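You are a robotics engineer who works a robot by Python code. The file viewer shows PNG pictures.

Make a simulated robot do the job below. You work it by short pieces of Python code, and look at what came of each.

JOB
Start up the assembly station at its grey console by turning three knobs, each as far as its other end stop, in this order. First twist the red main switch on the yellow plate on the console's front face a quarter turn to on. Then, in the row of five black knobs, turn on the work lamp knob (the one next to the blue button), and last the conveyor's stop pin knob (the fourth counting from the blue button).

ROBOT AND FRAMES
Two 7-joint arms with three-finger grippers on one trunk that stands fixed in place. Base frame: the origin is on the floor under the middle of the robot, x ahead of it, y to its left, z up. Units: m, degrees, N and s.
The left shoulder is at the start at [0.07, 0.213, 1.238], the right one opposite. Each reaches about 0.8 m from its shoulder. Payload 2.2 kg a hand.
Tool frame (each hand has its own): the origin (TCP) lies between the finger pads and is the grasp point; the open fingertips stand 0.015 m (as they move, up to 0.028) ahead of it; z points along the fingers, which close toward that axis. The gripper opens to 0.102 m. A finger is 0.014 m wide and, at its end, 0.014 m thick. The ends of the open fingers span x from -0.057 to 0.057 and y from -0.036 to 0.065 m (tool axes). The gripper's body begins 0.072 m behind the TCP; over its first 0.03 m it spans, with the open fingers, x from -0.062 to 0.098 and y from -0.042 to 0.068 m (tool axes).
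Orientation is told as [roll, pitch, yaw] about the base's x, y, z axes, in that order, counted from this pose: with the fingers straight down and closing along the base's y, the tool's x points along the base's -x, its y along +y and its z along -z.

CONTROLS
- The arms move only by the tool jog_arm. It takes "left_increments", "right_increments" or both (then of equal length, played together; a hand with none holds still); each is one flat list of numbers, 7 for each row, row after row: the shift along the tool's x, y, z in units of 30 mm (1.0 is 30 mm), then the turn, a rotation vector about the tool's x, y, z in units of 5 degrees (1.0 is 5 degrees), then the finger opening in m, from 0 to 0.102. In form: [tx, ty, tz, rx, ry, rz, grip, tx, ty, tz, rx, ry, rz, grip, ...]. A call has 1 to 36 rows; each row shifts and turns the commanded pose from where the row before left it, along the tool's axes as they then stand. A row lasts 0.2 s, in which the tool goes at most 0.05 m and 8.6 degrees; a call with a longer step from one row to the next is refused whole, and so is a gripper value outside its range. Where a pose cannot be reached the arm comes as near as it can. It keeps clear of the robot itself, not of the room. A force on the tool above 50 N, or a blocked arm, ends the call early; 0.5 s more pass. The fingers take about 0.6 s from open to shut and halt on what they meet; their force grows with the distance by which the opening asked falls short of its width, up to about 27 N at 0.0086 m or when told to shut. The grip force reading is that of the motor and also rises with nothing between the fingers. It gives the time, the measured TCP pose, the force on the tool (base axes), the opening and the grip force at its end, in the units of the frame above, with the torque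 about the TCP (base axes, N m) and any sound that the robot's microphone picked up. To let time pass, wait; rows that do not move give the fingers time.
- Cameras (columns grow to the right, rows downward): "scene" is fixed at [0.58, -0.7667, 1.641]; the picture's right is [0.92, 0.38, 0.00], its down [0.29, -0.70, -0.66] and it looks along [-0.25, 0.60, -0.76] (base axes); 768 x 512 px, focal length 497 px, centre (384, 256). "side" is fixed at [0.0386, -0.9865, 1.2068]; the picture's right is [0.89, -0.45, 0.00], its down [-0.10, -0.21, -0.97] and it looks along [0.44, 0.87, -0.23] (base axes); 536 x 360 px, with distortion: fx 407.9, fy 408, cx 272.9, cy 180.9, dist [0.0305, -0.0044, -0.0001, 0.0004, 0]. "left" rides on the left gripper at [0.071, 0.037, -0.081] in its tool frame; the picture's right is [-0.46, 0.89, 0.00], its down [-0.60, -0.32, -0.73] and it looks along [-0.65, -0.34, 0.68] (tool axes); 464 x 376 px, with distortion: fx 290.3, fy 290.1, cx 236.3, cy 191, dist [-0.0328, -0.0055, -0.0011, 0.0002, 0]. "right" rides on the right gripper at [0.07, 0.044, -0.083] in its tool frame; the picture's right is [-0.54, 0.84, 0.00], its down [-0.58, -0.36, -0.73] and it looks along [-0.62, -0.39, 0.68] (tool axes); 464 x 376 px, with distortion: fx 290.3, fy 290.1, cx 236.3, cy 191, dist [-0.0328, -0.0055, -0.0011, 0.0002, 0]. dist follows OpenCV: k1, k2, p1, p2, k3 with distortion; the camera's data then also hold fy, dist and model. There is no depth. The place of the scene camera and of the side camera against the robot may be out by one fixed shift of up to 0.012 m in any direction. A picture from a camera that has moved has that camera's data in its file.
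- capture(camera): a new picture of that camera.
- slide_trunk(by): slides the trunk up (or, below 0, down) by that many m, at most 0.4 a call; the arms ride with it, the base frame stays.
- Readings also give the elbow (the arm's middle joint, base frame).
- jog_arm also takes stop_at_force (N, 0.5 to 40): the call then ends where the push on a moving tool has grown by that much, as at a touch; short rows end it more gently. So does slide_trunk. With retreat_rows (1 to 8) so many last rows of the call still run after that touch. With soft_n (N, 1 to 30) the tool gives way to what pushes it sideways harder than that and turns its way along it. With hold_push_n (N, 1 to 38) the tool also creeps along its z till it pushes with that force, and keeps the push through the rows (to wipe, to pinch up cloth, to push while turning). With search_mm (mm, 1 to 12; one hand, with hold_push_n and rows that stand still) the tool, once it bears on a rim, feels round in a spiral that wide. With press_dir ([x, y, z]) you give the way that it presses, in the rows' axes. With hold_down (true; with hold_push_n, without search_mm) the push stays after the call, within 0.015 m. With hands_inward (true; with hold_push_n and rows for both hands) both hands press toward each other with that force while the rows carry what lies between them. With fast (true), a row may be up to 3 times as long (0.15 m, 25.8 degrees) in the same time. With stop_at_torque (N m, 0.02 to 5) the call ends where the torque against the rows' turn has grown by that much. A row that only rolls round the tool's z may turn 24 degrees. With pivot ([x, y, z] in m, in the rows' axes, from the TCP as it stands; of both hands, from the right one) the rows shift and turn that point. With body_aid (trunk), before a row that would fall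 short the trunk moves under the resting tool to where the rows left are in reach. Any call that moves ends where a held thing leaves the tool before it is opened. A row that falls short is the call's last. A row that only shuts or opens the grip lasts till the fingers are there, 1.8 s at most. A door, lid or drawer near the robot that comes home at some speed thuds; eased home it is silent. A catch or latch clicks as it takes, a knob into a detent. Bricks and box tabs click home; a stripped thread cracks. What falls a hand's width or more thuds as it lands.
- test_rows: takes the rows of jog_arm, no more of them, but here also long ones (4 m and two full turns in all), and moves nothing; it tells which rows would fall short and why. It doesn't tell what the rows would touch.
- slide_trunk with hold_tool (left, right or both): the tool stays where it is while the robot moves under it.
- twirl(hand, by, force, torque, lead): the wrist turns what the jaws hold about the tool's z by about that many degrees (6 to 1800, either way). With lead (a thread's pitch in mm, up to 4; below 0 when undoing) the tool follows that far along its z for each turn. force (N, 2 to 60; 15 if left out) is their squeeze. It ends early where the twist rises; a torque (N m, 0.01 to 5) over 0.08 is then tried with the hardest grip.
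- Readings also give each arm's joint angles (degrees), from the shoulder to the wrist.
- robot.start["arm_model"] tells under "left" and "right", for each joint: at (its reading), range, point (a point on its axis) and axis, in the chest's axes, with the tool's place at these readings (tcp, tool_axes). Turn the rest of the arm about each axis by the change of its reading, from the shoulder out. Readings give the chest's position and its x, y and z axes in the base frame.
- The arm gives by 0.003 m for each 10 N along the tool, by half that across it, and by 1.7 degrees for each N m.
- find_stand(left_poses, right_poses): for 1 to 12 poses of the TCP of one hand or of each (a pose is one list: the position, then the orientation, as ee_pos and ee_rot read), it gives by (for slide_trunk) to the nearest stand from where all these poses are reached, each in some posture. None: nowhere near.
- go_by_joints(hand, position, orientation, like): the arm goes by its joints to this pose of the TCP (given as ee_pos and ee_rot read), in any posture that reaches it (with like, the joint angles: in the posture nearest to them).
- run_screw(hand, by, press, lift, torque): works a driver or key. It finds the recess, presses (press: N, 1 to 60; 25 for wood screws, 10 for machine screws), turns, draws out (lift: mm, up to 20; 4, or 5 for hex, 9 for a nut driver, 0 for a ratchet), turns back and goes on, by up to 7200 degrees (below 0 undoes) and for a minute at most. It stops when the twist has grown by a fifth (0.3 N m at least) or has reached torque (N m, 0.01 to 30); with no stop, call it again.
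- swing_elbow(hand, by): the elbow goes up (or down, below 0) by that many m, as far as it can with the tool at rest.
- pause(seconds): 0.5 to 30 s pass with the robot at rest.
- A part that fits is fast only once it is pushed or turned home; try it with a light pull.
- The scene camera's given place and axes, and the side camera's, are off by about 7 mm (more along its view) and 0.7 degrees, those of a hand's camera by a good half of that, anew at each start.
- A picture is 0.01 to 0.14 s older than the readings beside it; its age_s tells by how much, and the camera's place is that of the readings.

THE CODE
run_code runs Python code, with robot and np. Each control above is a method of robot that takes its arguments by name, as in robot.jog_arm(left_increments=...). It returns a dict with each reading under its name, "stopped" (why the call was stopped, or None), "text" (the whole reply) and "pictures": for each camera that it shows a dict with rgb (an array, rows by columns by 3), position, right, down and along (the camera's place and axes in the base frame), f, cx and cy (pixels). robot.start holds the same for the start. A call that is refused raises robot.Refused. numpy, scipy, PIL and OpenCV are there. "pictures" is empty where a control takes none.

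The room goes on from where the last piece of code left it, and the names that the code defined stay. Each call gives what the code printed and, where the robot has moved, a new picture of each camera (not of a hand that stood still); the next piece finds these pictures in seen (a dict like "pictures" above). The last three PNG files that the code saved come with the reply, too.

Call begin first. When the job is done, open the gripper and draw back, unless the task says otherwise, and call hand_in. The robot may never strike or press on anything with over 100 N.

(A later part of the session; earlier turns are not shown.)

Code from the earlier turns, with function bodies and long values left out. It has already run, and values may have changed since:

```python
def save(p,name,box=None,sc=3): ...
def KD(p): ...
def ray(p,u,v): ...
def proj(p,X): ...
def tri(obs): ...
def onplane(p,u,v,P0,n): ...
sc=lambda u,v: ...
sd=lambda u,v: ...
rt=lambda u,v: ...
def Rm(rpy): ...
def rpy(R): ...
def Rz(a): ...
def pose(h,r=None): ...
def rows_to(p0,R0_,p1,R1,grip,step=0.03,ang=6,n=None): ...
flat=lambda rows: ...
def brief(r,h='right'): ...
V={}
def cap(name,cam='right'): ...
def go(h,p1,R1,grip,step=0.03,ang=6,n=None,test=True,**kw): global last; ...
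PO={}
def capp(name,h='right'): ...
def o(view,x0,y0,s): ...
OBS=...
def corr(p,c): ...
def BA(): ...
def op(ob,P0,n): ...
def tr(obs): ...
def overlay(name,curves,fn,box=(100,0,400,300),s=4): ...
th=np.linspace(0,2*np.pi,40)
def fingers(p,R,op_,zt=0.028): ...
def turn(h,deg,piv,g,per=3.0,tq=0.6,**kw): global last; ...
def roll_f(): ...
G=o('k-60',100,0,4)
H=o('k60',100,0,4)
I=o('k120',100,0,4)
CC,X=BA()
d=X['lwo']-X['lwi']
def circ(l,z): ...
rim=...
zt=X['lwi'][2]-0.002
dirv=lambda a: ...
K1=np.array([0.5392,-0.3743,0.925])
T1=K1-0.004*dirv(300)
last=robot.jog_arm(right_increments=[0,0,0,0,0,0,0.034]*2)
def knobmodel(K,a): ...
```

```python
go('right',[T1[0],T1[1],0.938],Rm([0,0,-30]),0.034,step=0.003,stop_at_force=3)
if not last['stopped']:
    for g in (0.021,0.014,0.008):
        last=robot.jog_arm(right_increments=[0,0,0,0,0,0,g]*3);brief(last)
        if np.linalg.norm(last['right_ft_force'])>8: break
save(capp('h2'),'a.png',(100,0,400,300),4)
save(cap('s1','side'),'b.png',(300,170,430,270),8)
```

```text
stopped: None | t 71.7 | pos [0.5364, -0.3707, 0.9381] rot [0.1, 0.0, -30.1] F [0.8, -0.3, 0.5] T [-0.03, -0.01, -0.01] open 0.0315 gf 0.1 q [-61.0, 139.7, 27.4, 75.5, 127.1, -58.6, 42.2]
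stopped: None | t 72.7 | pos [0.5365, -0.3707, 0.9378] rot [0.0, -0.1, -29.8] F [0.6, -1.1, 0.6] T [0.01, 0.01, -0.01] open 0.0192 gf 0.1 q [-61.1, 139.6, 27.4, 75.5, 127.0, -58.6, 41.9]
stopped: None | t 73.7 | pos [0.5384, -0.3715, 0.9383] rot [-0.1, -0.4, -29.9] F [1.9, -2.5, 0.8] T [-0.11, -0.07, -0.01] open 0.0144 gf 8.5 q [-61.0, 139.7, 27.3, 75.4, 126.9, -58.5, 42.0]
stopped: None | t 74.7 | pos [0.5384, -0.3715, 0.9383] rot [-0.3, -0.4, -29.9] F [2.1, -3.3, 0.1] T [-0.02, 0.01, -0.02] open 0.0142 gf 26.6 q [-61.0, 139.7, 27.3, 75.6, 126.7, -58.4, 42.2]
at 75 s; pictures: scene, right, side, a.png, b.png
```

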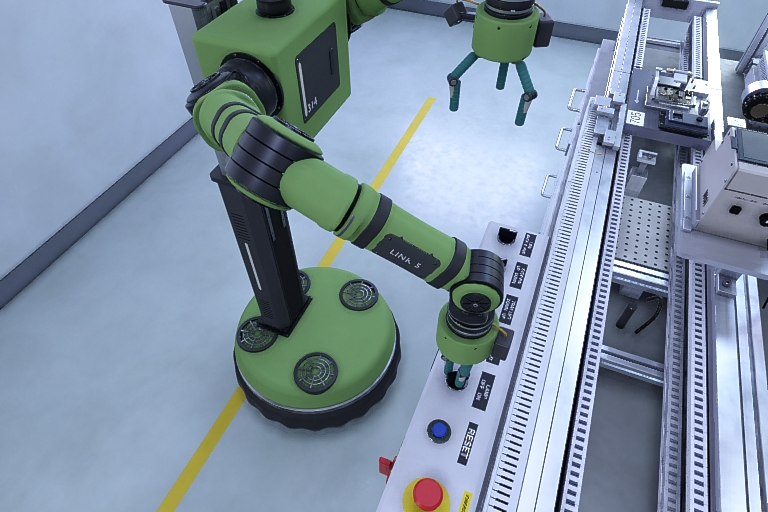

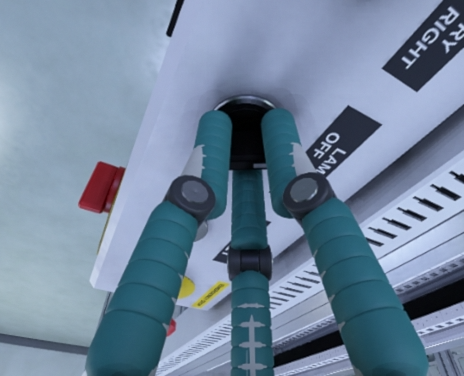

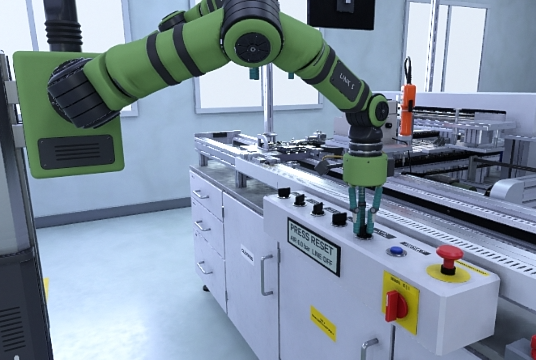

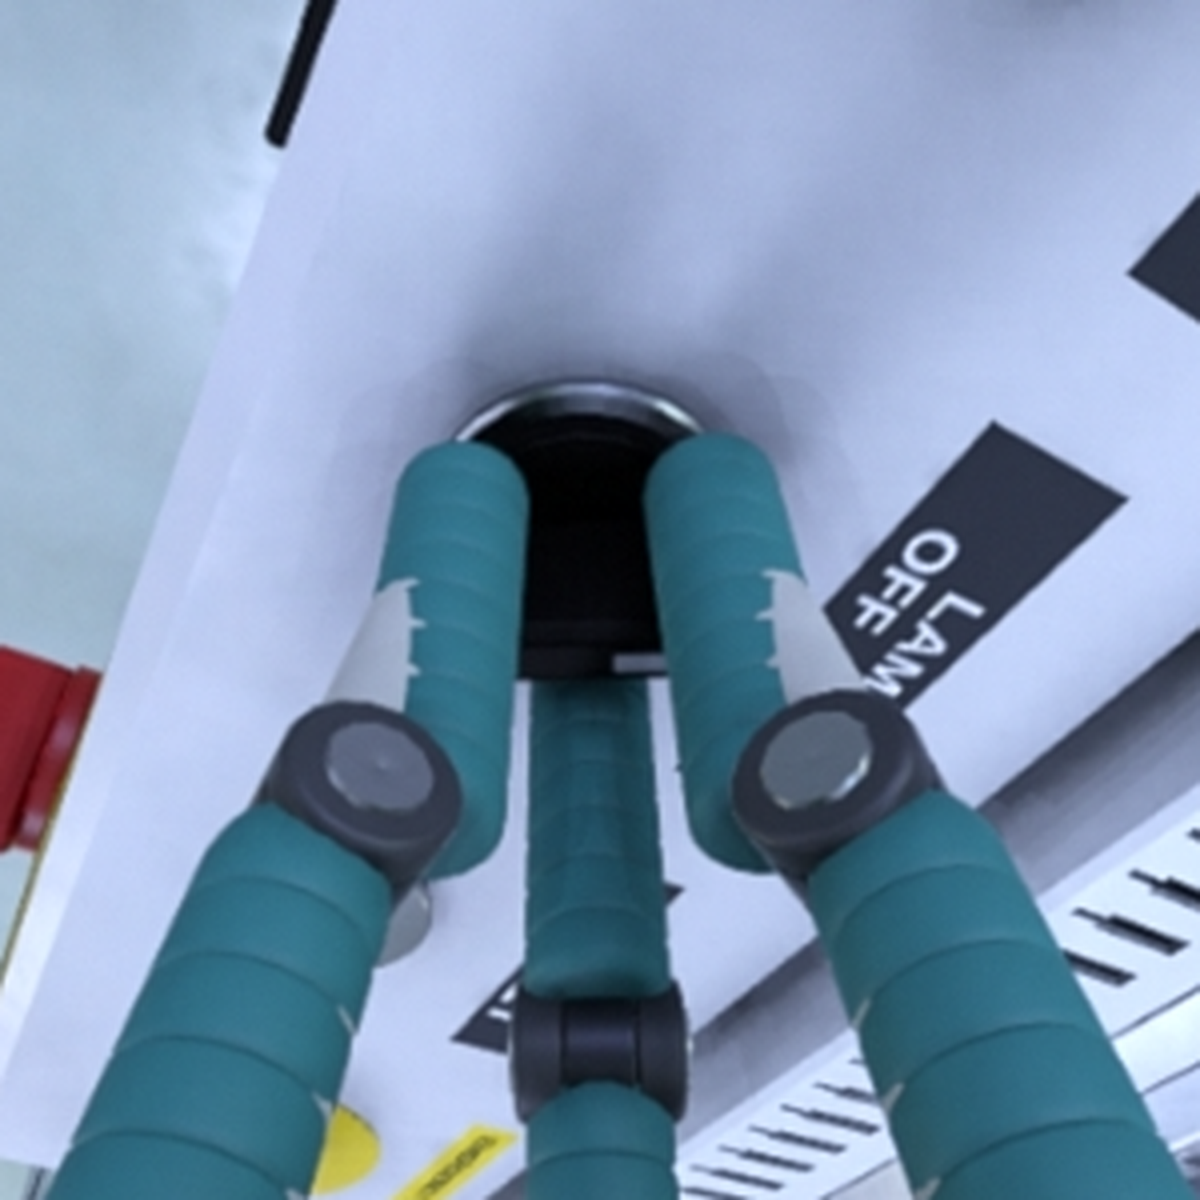

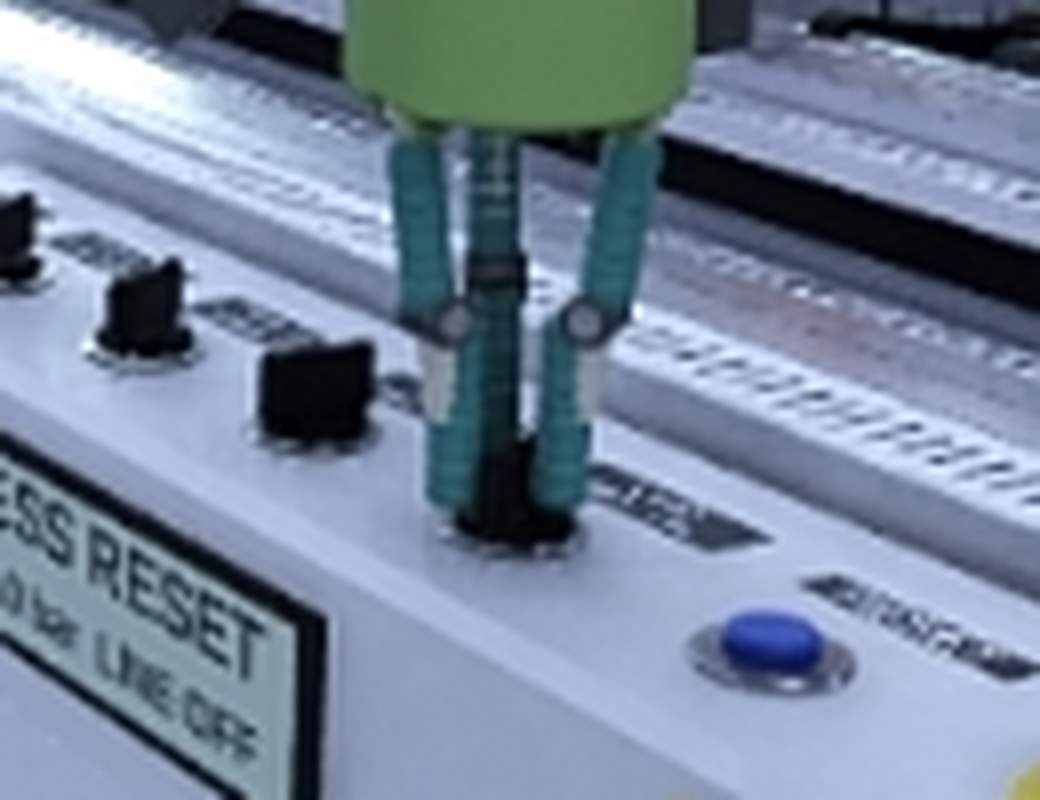

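```python
piv=np.array([-0.0039,-0.00225,0])
def turn_knob(piv,g=0.005):
    for d in (10,20,20):
        turn('right',d,piv,g,per=2.5,tq=0.25)
        if last['stopped'] or np.linalg.norm(last['right_ft_force'])>12: return
    for i in range(6):
        turn('right',3,piv,g,per=1.0,tq=0.2)
        if last['stopped'] or last['right_ft_torque'][2]>0.2 or np.linalg.norm(last['right_ft_force'])>12: return
turn_knob(piv)
save(capp('h3'),'a.png',(100,0,400,300),4)
```

```text
stopped: None | t 76.0 | pos [0.5383, -0.3714, 0.9384] rot [-0.2, -0.4, -39.4] F [2.4, -2.9, -0.1] T [0.07, 0.01, 0.0] open 0.0142 gf 26.8 q [-60.6, 140.5, 26.0, 75.4, 128.1, -57.8, 51.1]
    ["right joints allow a turn about the tool's z of: [120.0, -230.0]"]
stopped: None | t 78.1 | pos [0.5412, -0.371, 0.9375] rot [-0.1, -0.4, -59.4] F [1.6, -3.6, 0.0] T [0.0, 0.02, 0.06] open 0.0142 gf 26.9 q [-60.6, 141.0, 25.6, 74.8, 128.9, -57.9, 70.6]
    ["right joints allow a turn about the tool's z of: [100.0, -240.0]"]
stopped: None | t 80.2 | pos [0.5426, -0.3707, 0.9364] rot [-0.1, -0.4, -79.6] F [0.6, -4.5, 0.8] T [0.07, 0.0, 0.03] open 0.0142 gf 26.8 q [-61.0, 141.7, 25.1, 74.0, 129.9, -57.9, 90.0]
    ["right joints allow a turn about the tool's z of: [80.0, -260.0]", 'heard: click']
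stopped: None | t 81.4 | pos [0.5427, -0.3708, 0.9364] rot [0.0, -0.4, -82.8] F [0.5, -4.0, 0.6] T [0.02, -0.04, 0.01] open 0.0142 gf 27.3 q [-60.9, 141.9, 24.6, 73.9, 130.5, -57.6, 92.9]
    ["right joints allow a turn about the tool's z of: [80.0, -270.0]"]
stopped: None | t 82.4 | pos [0.5429, -0.3709, 0.9364] rot [0.0, -0.4, -85.6] F [2.1, -2.9, 0.9] T [0.05, 0.04, 0.0] open 0.0142 gf 27.2 q [-60.7, 142.1, 24.2, 74.0, 130.9, -57.4, 95.6]
    ["right joints allow a turn about the tool's z of: [80.0, -270.0]"]
stopped: None | t 83.3 | pos [0.5431, -0.371, 0.9364] rot [-0.1, -0.4, -88.4] F [-0.9, -3.3, 1.4] T [0.07, -0.03, -0.03] open 0.0142 gf 27.0 q [-60.7, 142.4, 23.8, 73.7, 131.4, -57.3, 98.1]
    ["right joints allow a turn about the tool's z of: [70.0, -270.0]"]
stopped: stopped in row 3 (right hand): the torque grew by the amount asked; the commanded pose is now the measured one | t 84.5 | pos [0.5431, -0.371, 0.9364] rot [0.1, -0.5, -90.2] F [1.2, -1.8, -0.2] T [0.04, 0.01, 0.06] open 0.0142 gf 27.4 q [-60.6, 142.1, 24.3, 73.9, 130.8, -57.5, 100.1]
    ["right joints allow a turn about the tool's z of: [70.0, -270.0]", 'stopped in row 3 (right hand): the torque grew by the amount asked; the commanded pose is now the measured one']
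at 85 s; pictures: scene, right, side, a.png
```

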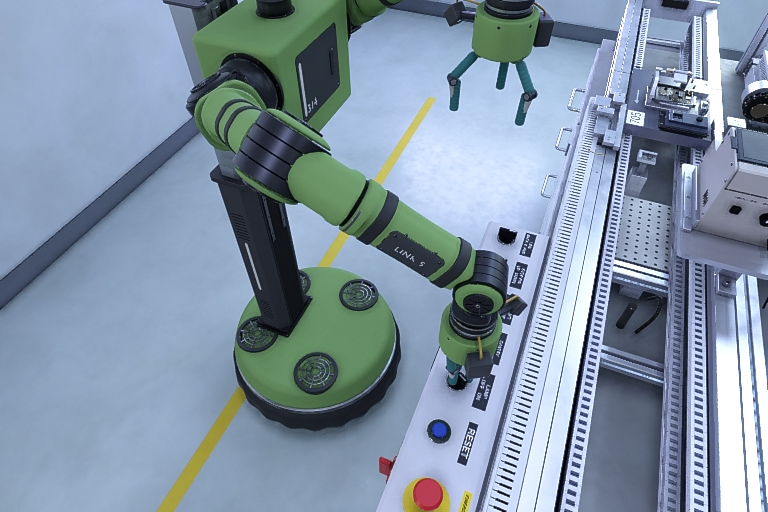

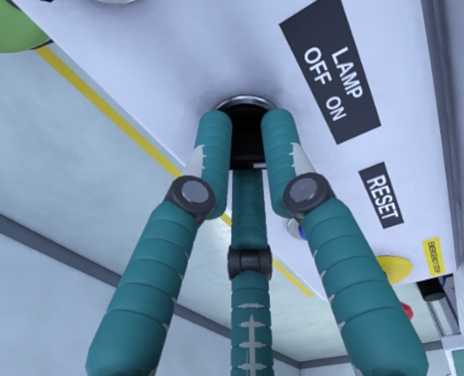

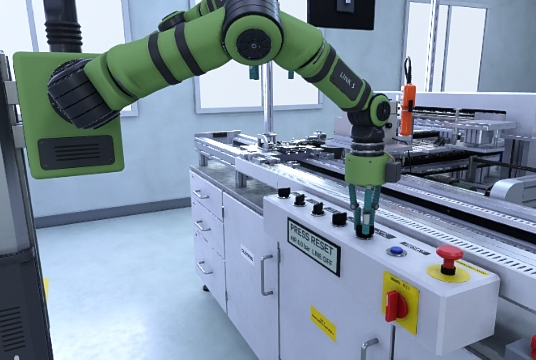

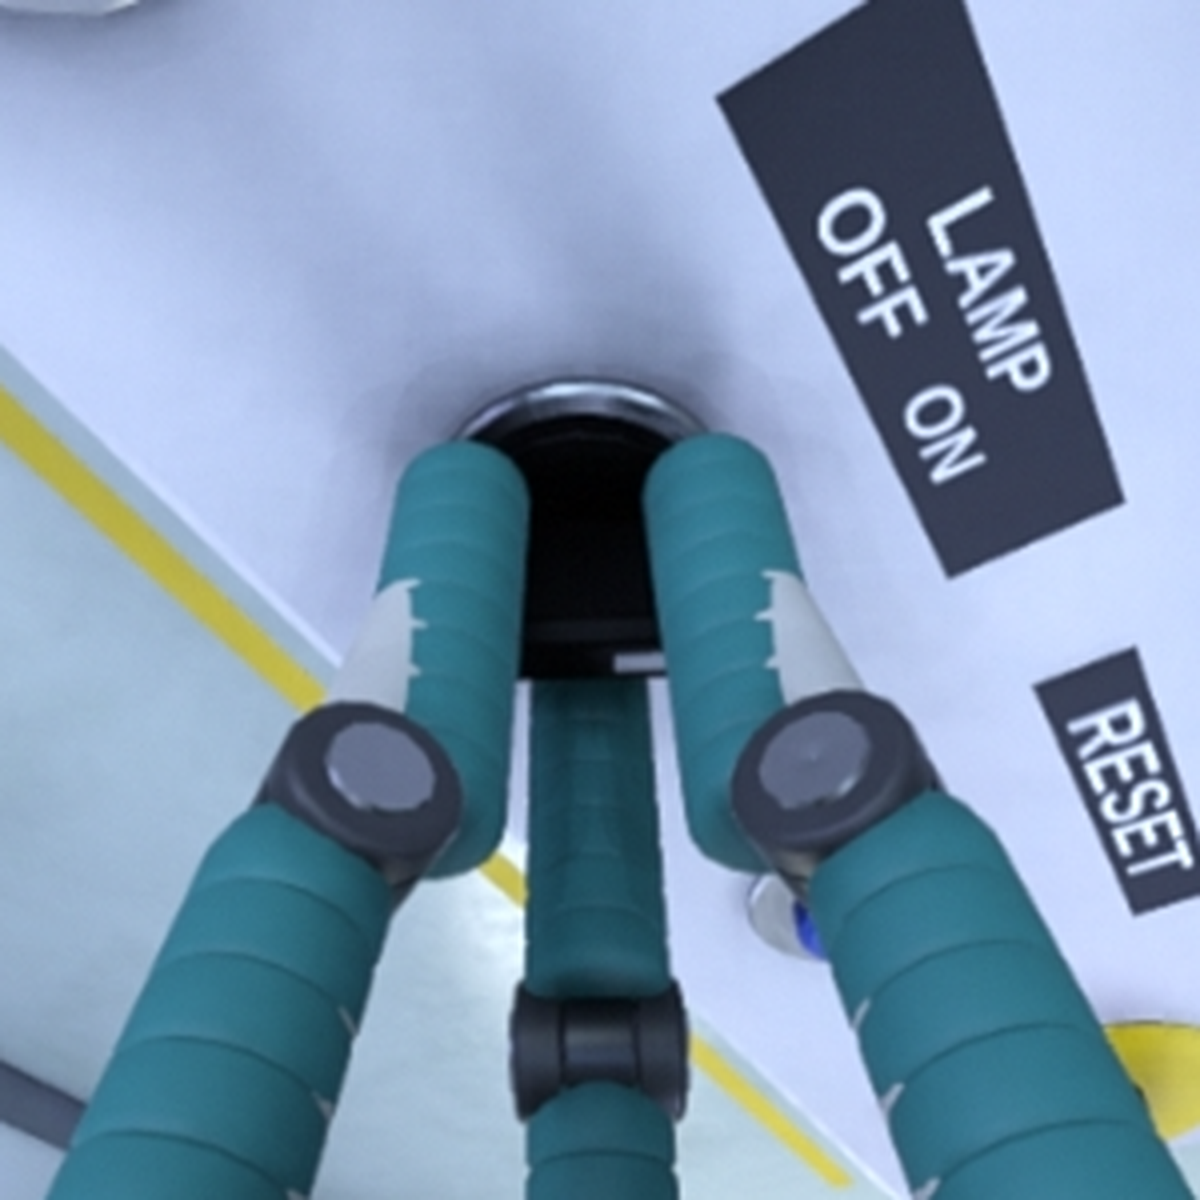

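```python
last=robot.jog_arm(right_increments=[0,0,0,0,0,0,0.036]*3);brief(last)
p,R=pose('right')
go('right',[p[0],p[1],0.985],R,0.036,step=0.008,stop_at_force=4)
last=robot.jog_arm(right_increments=[0,0,0,0,0,0,0.1]*2);brief(last)
capp('h4');overlay('h4',knobmodel(K1,-30),'a.png',box=(100,0,400,220))
p0,Rc=pose('left')
print(robot.test_rows(left_increments=flat(rows_to(p0,Rc,np.array([0.38,0.30,1.22]),Rm([0,0,0]),0.1)))['text'])
print(last['text'])
```

```text
stopped: None | t 85.5 | pos [0.543, -0.3703, 0.9366] rot [0.1, -0.5, -90.2] F [0.5, -0.6, -0.4] T [0.05, 0.02, 0.02] open 0.0339 gf 0.1 q [-60.6, 142.2, 24.1, 73.9, 130.9, -57.5, 100.1]
stopped: None | t 88.0 | pos [0.5407, -0.3705, 0.9853] rot [0.1, -0.5, -90.2] F [-0.2, -0.3, -0.5] T [-0.01, -0.02, 0.01] open 0.0339 gf 0.1 q [-55.4, 140.3, 27.4, 74.4, 128.7, -64.8, 101.1]
stopped: None | t 89.0 | pos [0.5409, -0.3705, 0.9855] rot [0.1, -0.5, -90.2] F [1.0, 0.0, -0.4] T [-0.04, -0.01, 0.01] open 0.0976 gf 0.1 q [-55.4, 140.3, 27.4, 74.3, 128.7, -64.8, 101.1]
every row is in reach
time_s: 89.0
left_ee_pos: [0.4691, -0.0797, 1.2258]
left_ee_rot: [0.0, 0.0, 0.1]
left_ft_force: [0.2, 0.2, -0.5]
left_mean force: [0.03, -0.09, -0.09]
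left_ft_torque: [-0.02, 0.0, 0.0]
left_opening: 0.1002
left_gripper_force: 0.0
left_joint angles: [119.6, -10.2, -83.5, 45.4, -68.8, 110.4, -118.8]
left_elbow: [0.3204, 0.1305, 1.334]
right_ee_pos: [0.5409, -0.3705, 0.9855]
right_ee_rot: [0.1, -0.5, -90.2]
right_ft_force: [1.0, 0.0, -0.4]
right_mean force: [0.12, -0.22, 0.07]
right_ft_torque: [-0.04, -0.01, 0.01]
right_opening: 0.0976
right_gripper_force: 0.1
right_joint angles: [-55.4, 140.3, 27.4, 74.3, 128.7, -64.8, 101.1]
right_elbow: [0.2829, -0.3944, 1.3011]
right joints allow a turn about the tool's z of: [70.0, -280.0]
trunk travel left (down, up): [-0.726, 0.214]
chest position: [-0.0005, -0.0, 1.1862]
chest axes: [[1.0, 0.0, 0.0], [0.0, 1.0, 0.0], [0.0, 0.0, 1.0]]
at 89 s; pictures: scene, right, side, a.png
```

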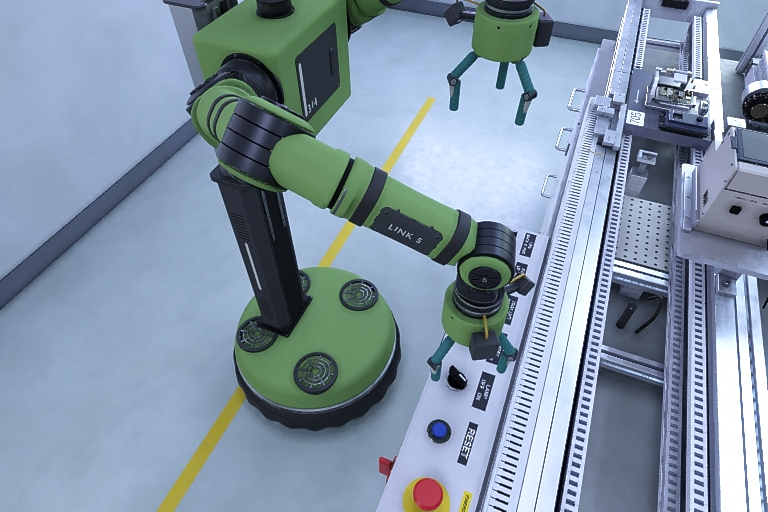

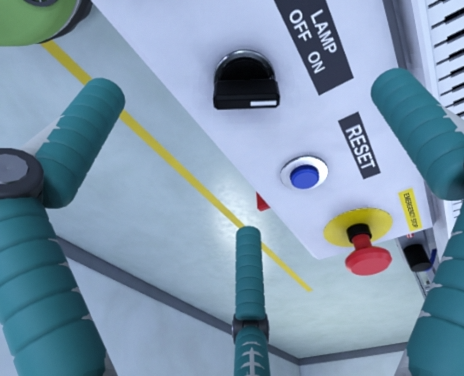

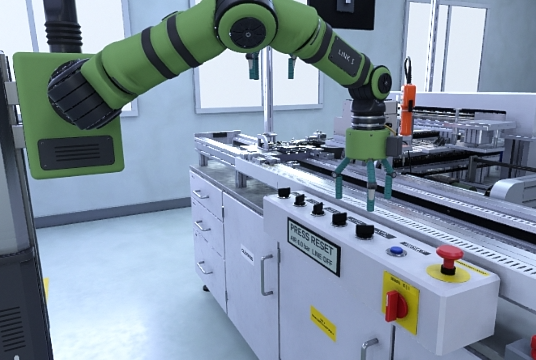

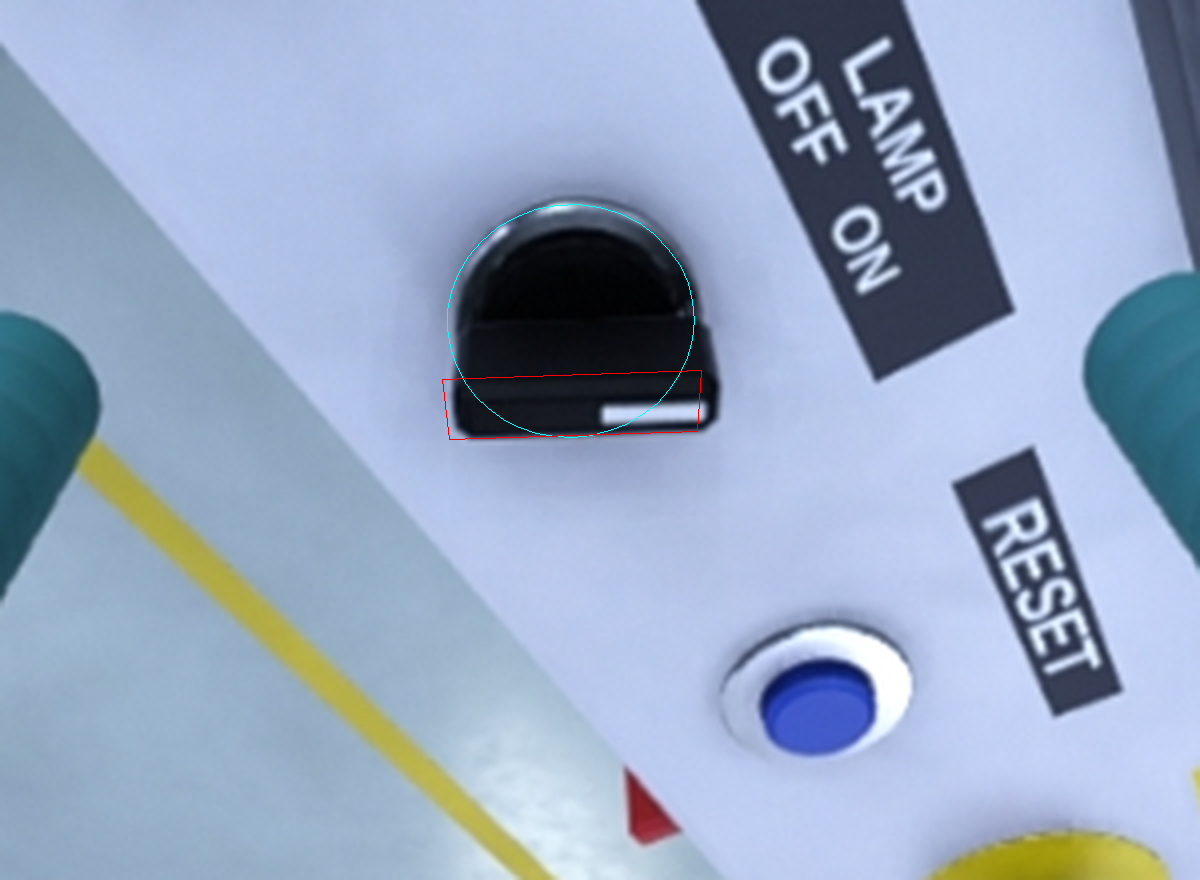

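```python
go('left',[0.36,0.24,1.22],Rm([0,0,0]),0.1)
print(last['left_elbow'])
go('right',[0.535,-0.37,1.02],Rm([0,0,-60]),0.1,ang=8)
go('right',[0.538,-0.119,1.02],Rm([0,0,60]),0.1,ang=8)
for nm,a in [('m60',60),('m-30',-30)]:
    go('right',[0.538,-0.119,0.985],Rm([0,0,a]),0.1,ang=8)
    capp(nm); save(V[nm],nm+'.png',(100,0,400,220),4)
    print(V[nm]['position'],last['right_elbow'])
```

```text
stopped: None | t 92.1 | pos [0.361, 0.2391, 1.2217] rot [-0.1, 0.0, 0.1] F [-0.3, 0.4, 0.2] T [0.03, -0.01, -0.02] open 0.1002 gf 0.1 q [133.3, 55.9, -93.9, 109.7, -54.9, 110.9, -120.4]
[0.2105, 0.4482, 1.3185]
stopped: None | t 93.4 | pos [0.5374, -0.3704, 1.0202] rot [0.1, -0.1, -60.1] F [0.2, -0.8, 0.6] T [-0.02, -0.02, 0.01] open 0.0976 gf 0.0 q [-52.8, 137.2, 32.3, 75.3, 125.1, -70.9, 72.8]
NOT MOVED right hand would fall short: row 12, 13, 14, 15, 16 (row 12: joint 1, 2 at its end (1 is at the shoulder); short by 0.004 m and 1.0 degrees; another posture of the arm reaches the last pose; with body_aid the robot looks for a place from which the rows are in reach)
NOT MOVED right hand would fall short: row 12, 13, 14, 15, 16 (row 12: joint 1, 2 at its end (1 is at the shoulder); short by 0.013 m and 6.0 degrees; another posture of the arm reaches the last pose; with body_aid the robot looks for a place from which the rows are in reach)
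[ 0.5395 -0.2888  1.1038] [0.2691, -0.4076, 1.3079]
NOT MOVED right hand would fall short: row 7, 8, 9 (row 7: joint 1, 2 at its end (1 is at the shoulder); short by 0.02 m and 2.0 degrees; another posture of the arm reaches the last pose; with body_aid the robot looks for a place from which the rows are in reach)
[ 0.5395 -0.2888  1.1038] [0.2691, -0.4076, 1.3079]
at 93 s; pictures: scene, right, left, side, m60.png, m-30.png
```

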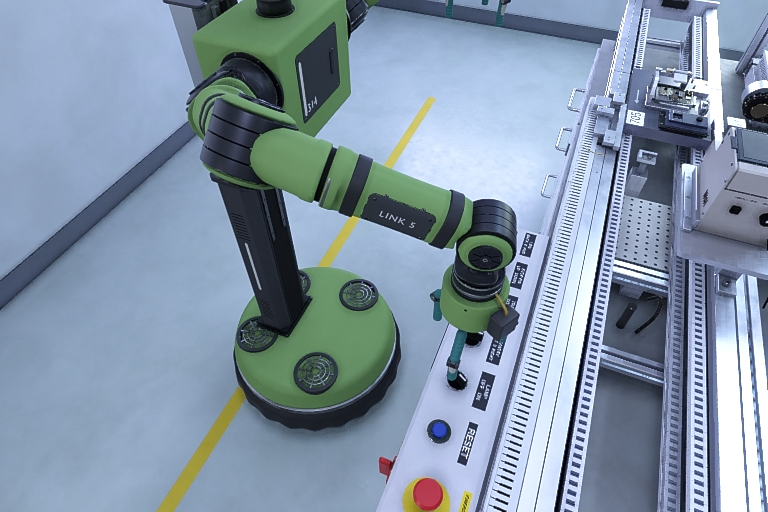

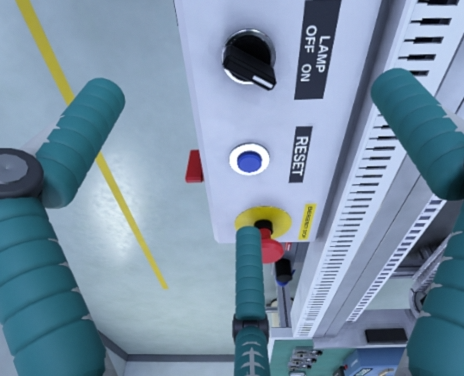

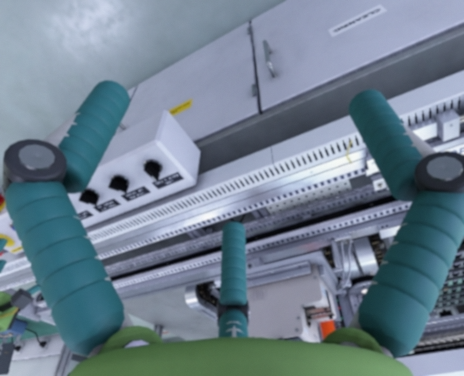

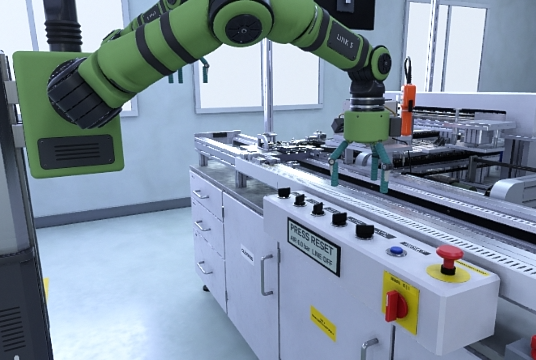

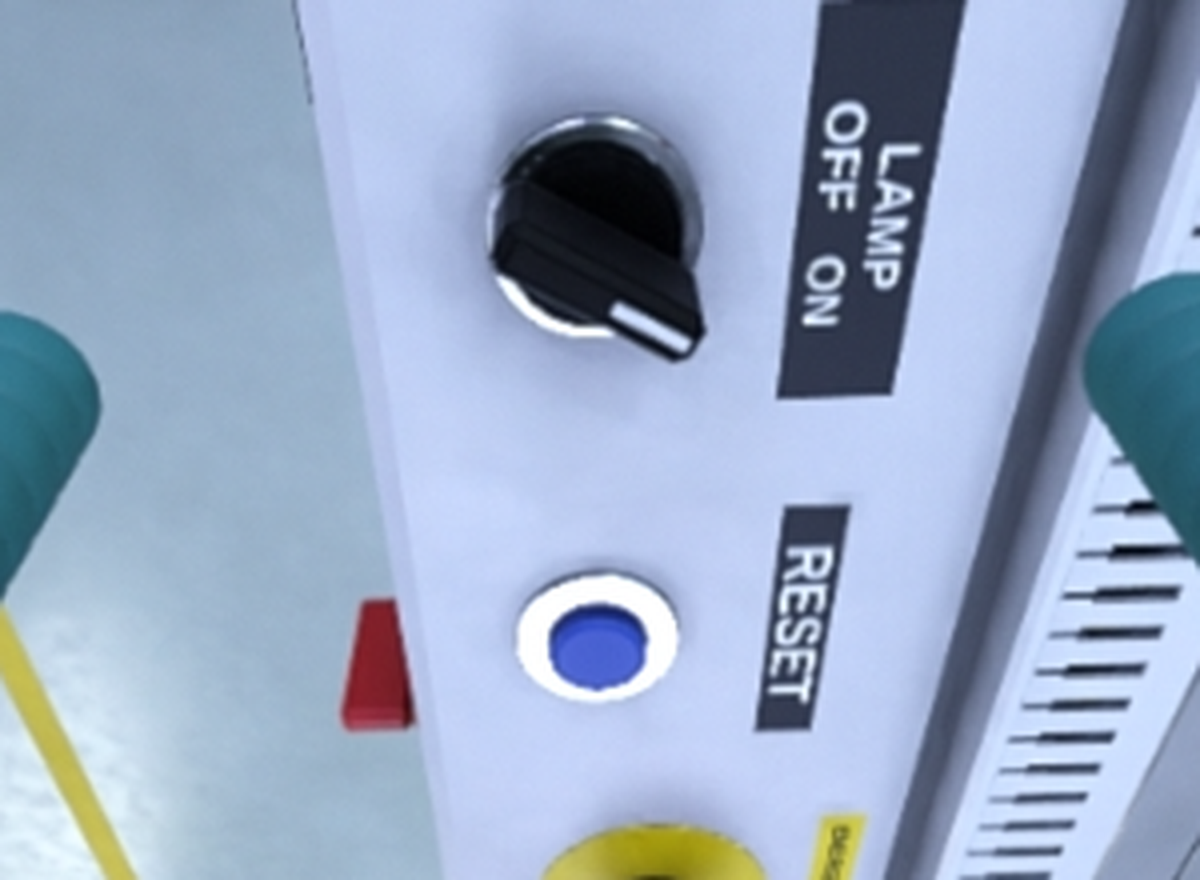

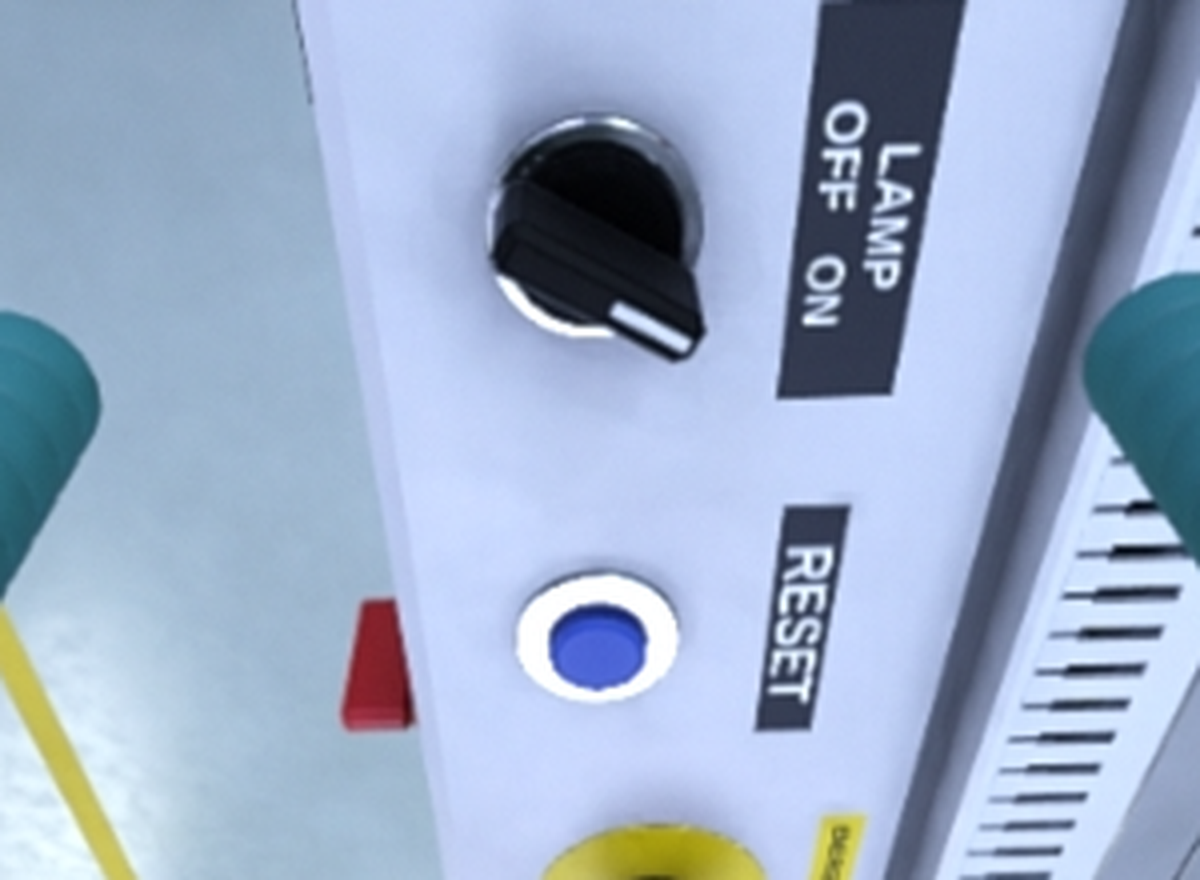

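```python
def tst(h,way):
    p,R=pose(h);rows=[]
    for q,a in way:
        q=np.array(q);R1=Rm([0,0,a]);rows+=rows_to(p,R,q,R1,0.1,step=0.05,ang=15);p,R=q,R1
    return len(rows),robot.test_rows(**{h+'_increments':flat(rows)})['text']
for dz in (0.1,0.15,0.2,0.25,0.3):
    print(dz,tst('right',[([0.537,-0.37,1.02+dz],-60),([0.538,-0.119,1.0+dz],-30),([0.538,-0.116,0.935+dz],-30),([0.543,-0.116,0.935+dz],-95)]))
print('left',tst('left',[([0.538,-0.119,1.02],-30),([0.538,-0.116,0.935],-30),([0.543,-0.116,0.935],-95)]))
print('left',tst('left',[([0.538,-0.119,1.02],30),([0.541,-0.122,0.935],30),([0.537,-0.122,0.935],-35)]))
```

```text
0.1 (15, 'right hand would fall short: row 7, 8, 9, 10, 11, 12, 13, 14, 15 (row 7: joint 1, 2 at its end (1 is at the shoulder); short by 0.022 m and 3.0 degrees; another posture of the arm reaches the last pose; with body_aid the robot looks for a place from which the rows are in reach)')
0.15 (16, 'right hand would fall short: row 8, 9, 10, 11, 12, 13, 14, 15, 16 (row 8: joint 1, 2 at its end (1 is at the shoulder); short by 0.038 m and 5.0 degrees; another posture of the arm reaches the last pose; with body_aid the robot looks for a place from which the rows are in reach)')
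0.2 (17, 'right hand would fall short: row 8, 9, 10, 11, 12, 13, 14, 15, 16, 17 (row 8: joint 1, 2, 6 at its end (1 is at the shoulder); short by 0.035 m and 4.0 degrees; another posture of the arm reaches the last pose; with body_aid the robot looks for a place from which the rows are in reach)')
0.25 (18, 'right hand would fall short: row 5, 6, 7, 8, 9, 10, 11, 12, 13, 14, 15, 16, 17, 18 (row 5: joint 2, 6 at its end (1 is at the shoulder); short by 0.011 m and 0.0 degrees; another posture of the arm reaches the last pose; with body_aid the robot looks for a place from which the rows are in reach)')
0.3 (19, 'right hand would fall short: row 5, 6, 7, 8, 9, 10, 11, 12, 13, 14, 15, 16, 17, 18, 19 (row 5: joint 2, 6 at its end (1 is at the shoulder); short by 0.011 m and 0.0 degrees; another posture of the arm reaches the last pose; with body_aid the robot looks for a place from which the rows are in reach)')
left (16, 'left hand would fall short: row 13, 14, 15, 16 (row 13: joint 7 at its end (1 is at the shoulder); short by 0.002 m and 10.0 degrees; another posture of the arm reaches the last pose; with body_aid the robot looks for a place from which the rows are in reach)')
left (16, 'every row is in reach')
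at 93 s; pictures: scene, side
```

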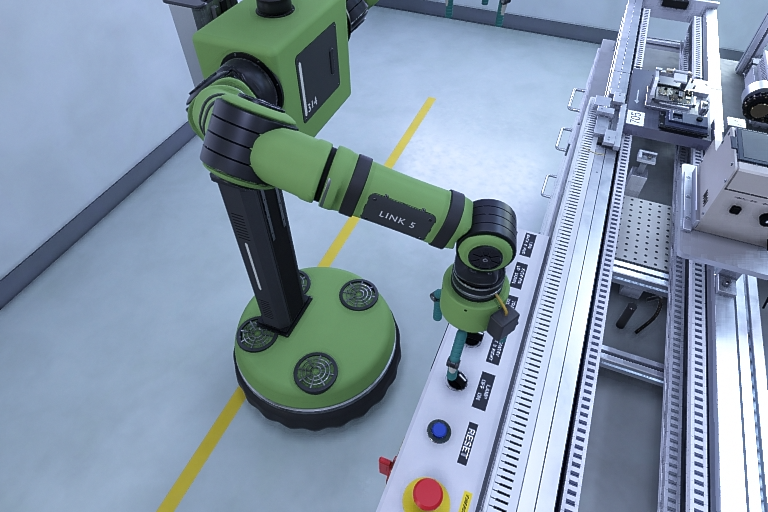

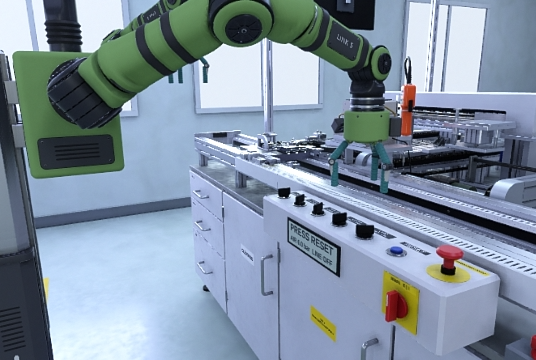

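```python
go('right',[0.40,-0.43,1.12],Rm([0,0,0]),0.1,ang=8)
ok=go('left',[0.43,-0.08,1.12],Rm([0,0,0]),0.1,ang=8)
ok=ok and go('left',[0.538,-0.119,1.03],Rm([0,0,0]),0.1,ang=8)
if ok:
    for nm,a in [('m-30',-30),('m60',60),('m150',150)]:
        if not go('left',[0.538,-0.119,0.985],Rm([0,0,a]),0.1,ang=8): break
        capp(nm,'left'); save(V[nm],nm+'.png',(100,0,400,220),4)
        print(V[nm]['position'],last['left_elbow'])
```

```text
stopped: None | t 95.7 | pos [0.4002, -0.4302, 1.1208] rot [0.1, 0.1, 0.1] F [-0.1, -0.5, 0.2] T [0.04, -0.02, -0.02] open 0.0976 gf 0.0 q [-18.0, 110.2, 29.3, 98.8, 110.8, -96.7, 18.1]
stopped: None | t 98.8 | pos [0.4274, -0.0803, 1.121] rot [0.1, 0.1, 0.1] F [0.6, -0.9, 0.4] T [0.02, -0.03, 0.05] open 0.1002 gf 0.0 q [119.5, -0.4, -99.6, 78.4, -59.1, 87.5, -104.4]
stopped: None | t 100.4 | pos [0.538, -0.1188, 1.0295] rot [-0.2, -0.1, -0.4] F [-0.2, -0.2, 1.3] T [-0.01, 0.0, -0.04] open 0.1002 gf 0.1 q [101.5, -21.6, -106.1, 29.8, -67.0, 89.3, -130.7]
stopped: None | t 101.7 | pos [0.5373, -0.12, 0.9852] rot [0.1, 0.3, -29.6] F [0.0, -0.2, -0.2] T [0.0, -0.01, 0.0] open 0.1002 gf 0.0 q [96.2, -21.9, -106.5, 29.8, -70.8, 86.2, -159.6]
[ 0.4958 -0.0531  1.0648] [0.3362, 0.0764, 1.2079]
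stopped: None | t 104.7 | pos [0.5387, -0.1193, 0.9853] rot [-0.3, 0.0, 59.6] F [-0.3, -0.4, -0.3] T [0.0, -0.02, 0.0] open 0.1002 gf 0.0 q [97.5, -20.8, -109.2, 32.3, -67.8, 84.3, -69.4]
[ 0.4698 -0.162   1.0646] [0.3408, 0.0809, 1.2112]
stopped: None | t 107.7 | pos [0.5378, -0.1184, 0.9853] rot [-0.1, -0.2, 150.2] F [0.5, -0.3, -0.4] T [0.02, -0.02, 0.0] open 0.1002 gf 0.1 q [99.8, -21.9, -117.0, 31.8, -58.9, 82.5, 19.5]
[ 0.5807 -0.1862  1.0658] [0.3366, 0.0738, 1.2225]
at 108 s; pictures: scene, right, left, side, m-30.png, m60.png, m150.png
```

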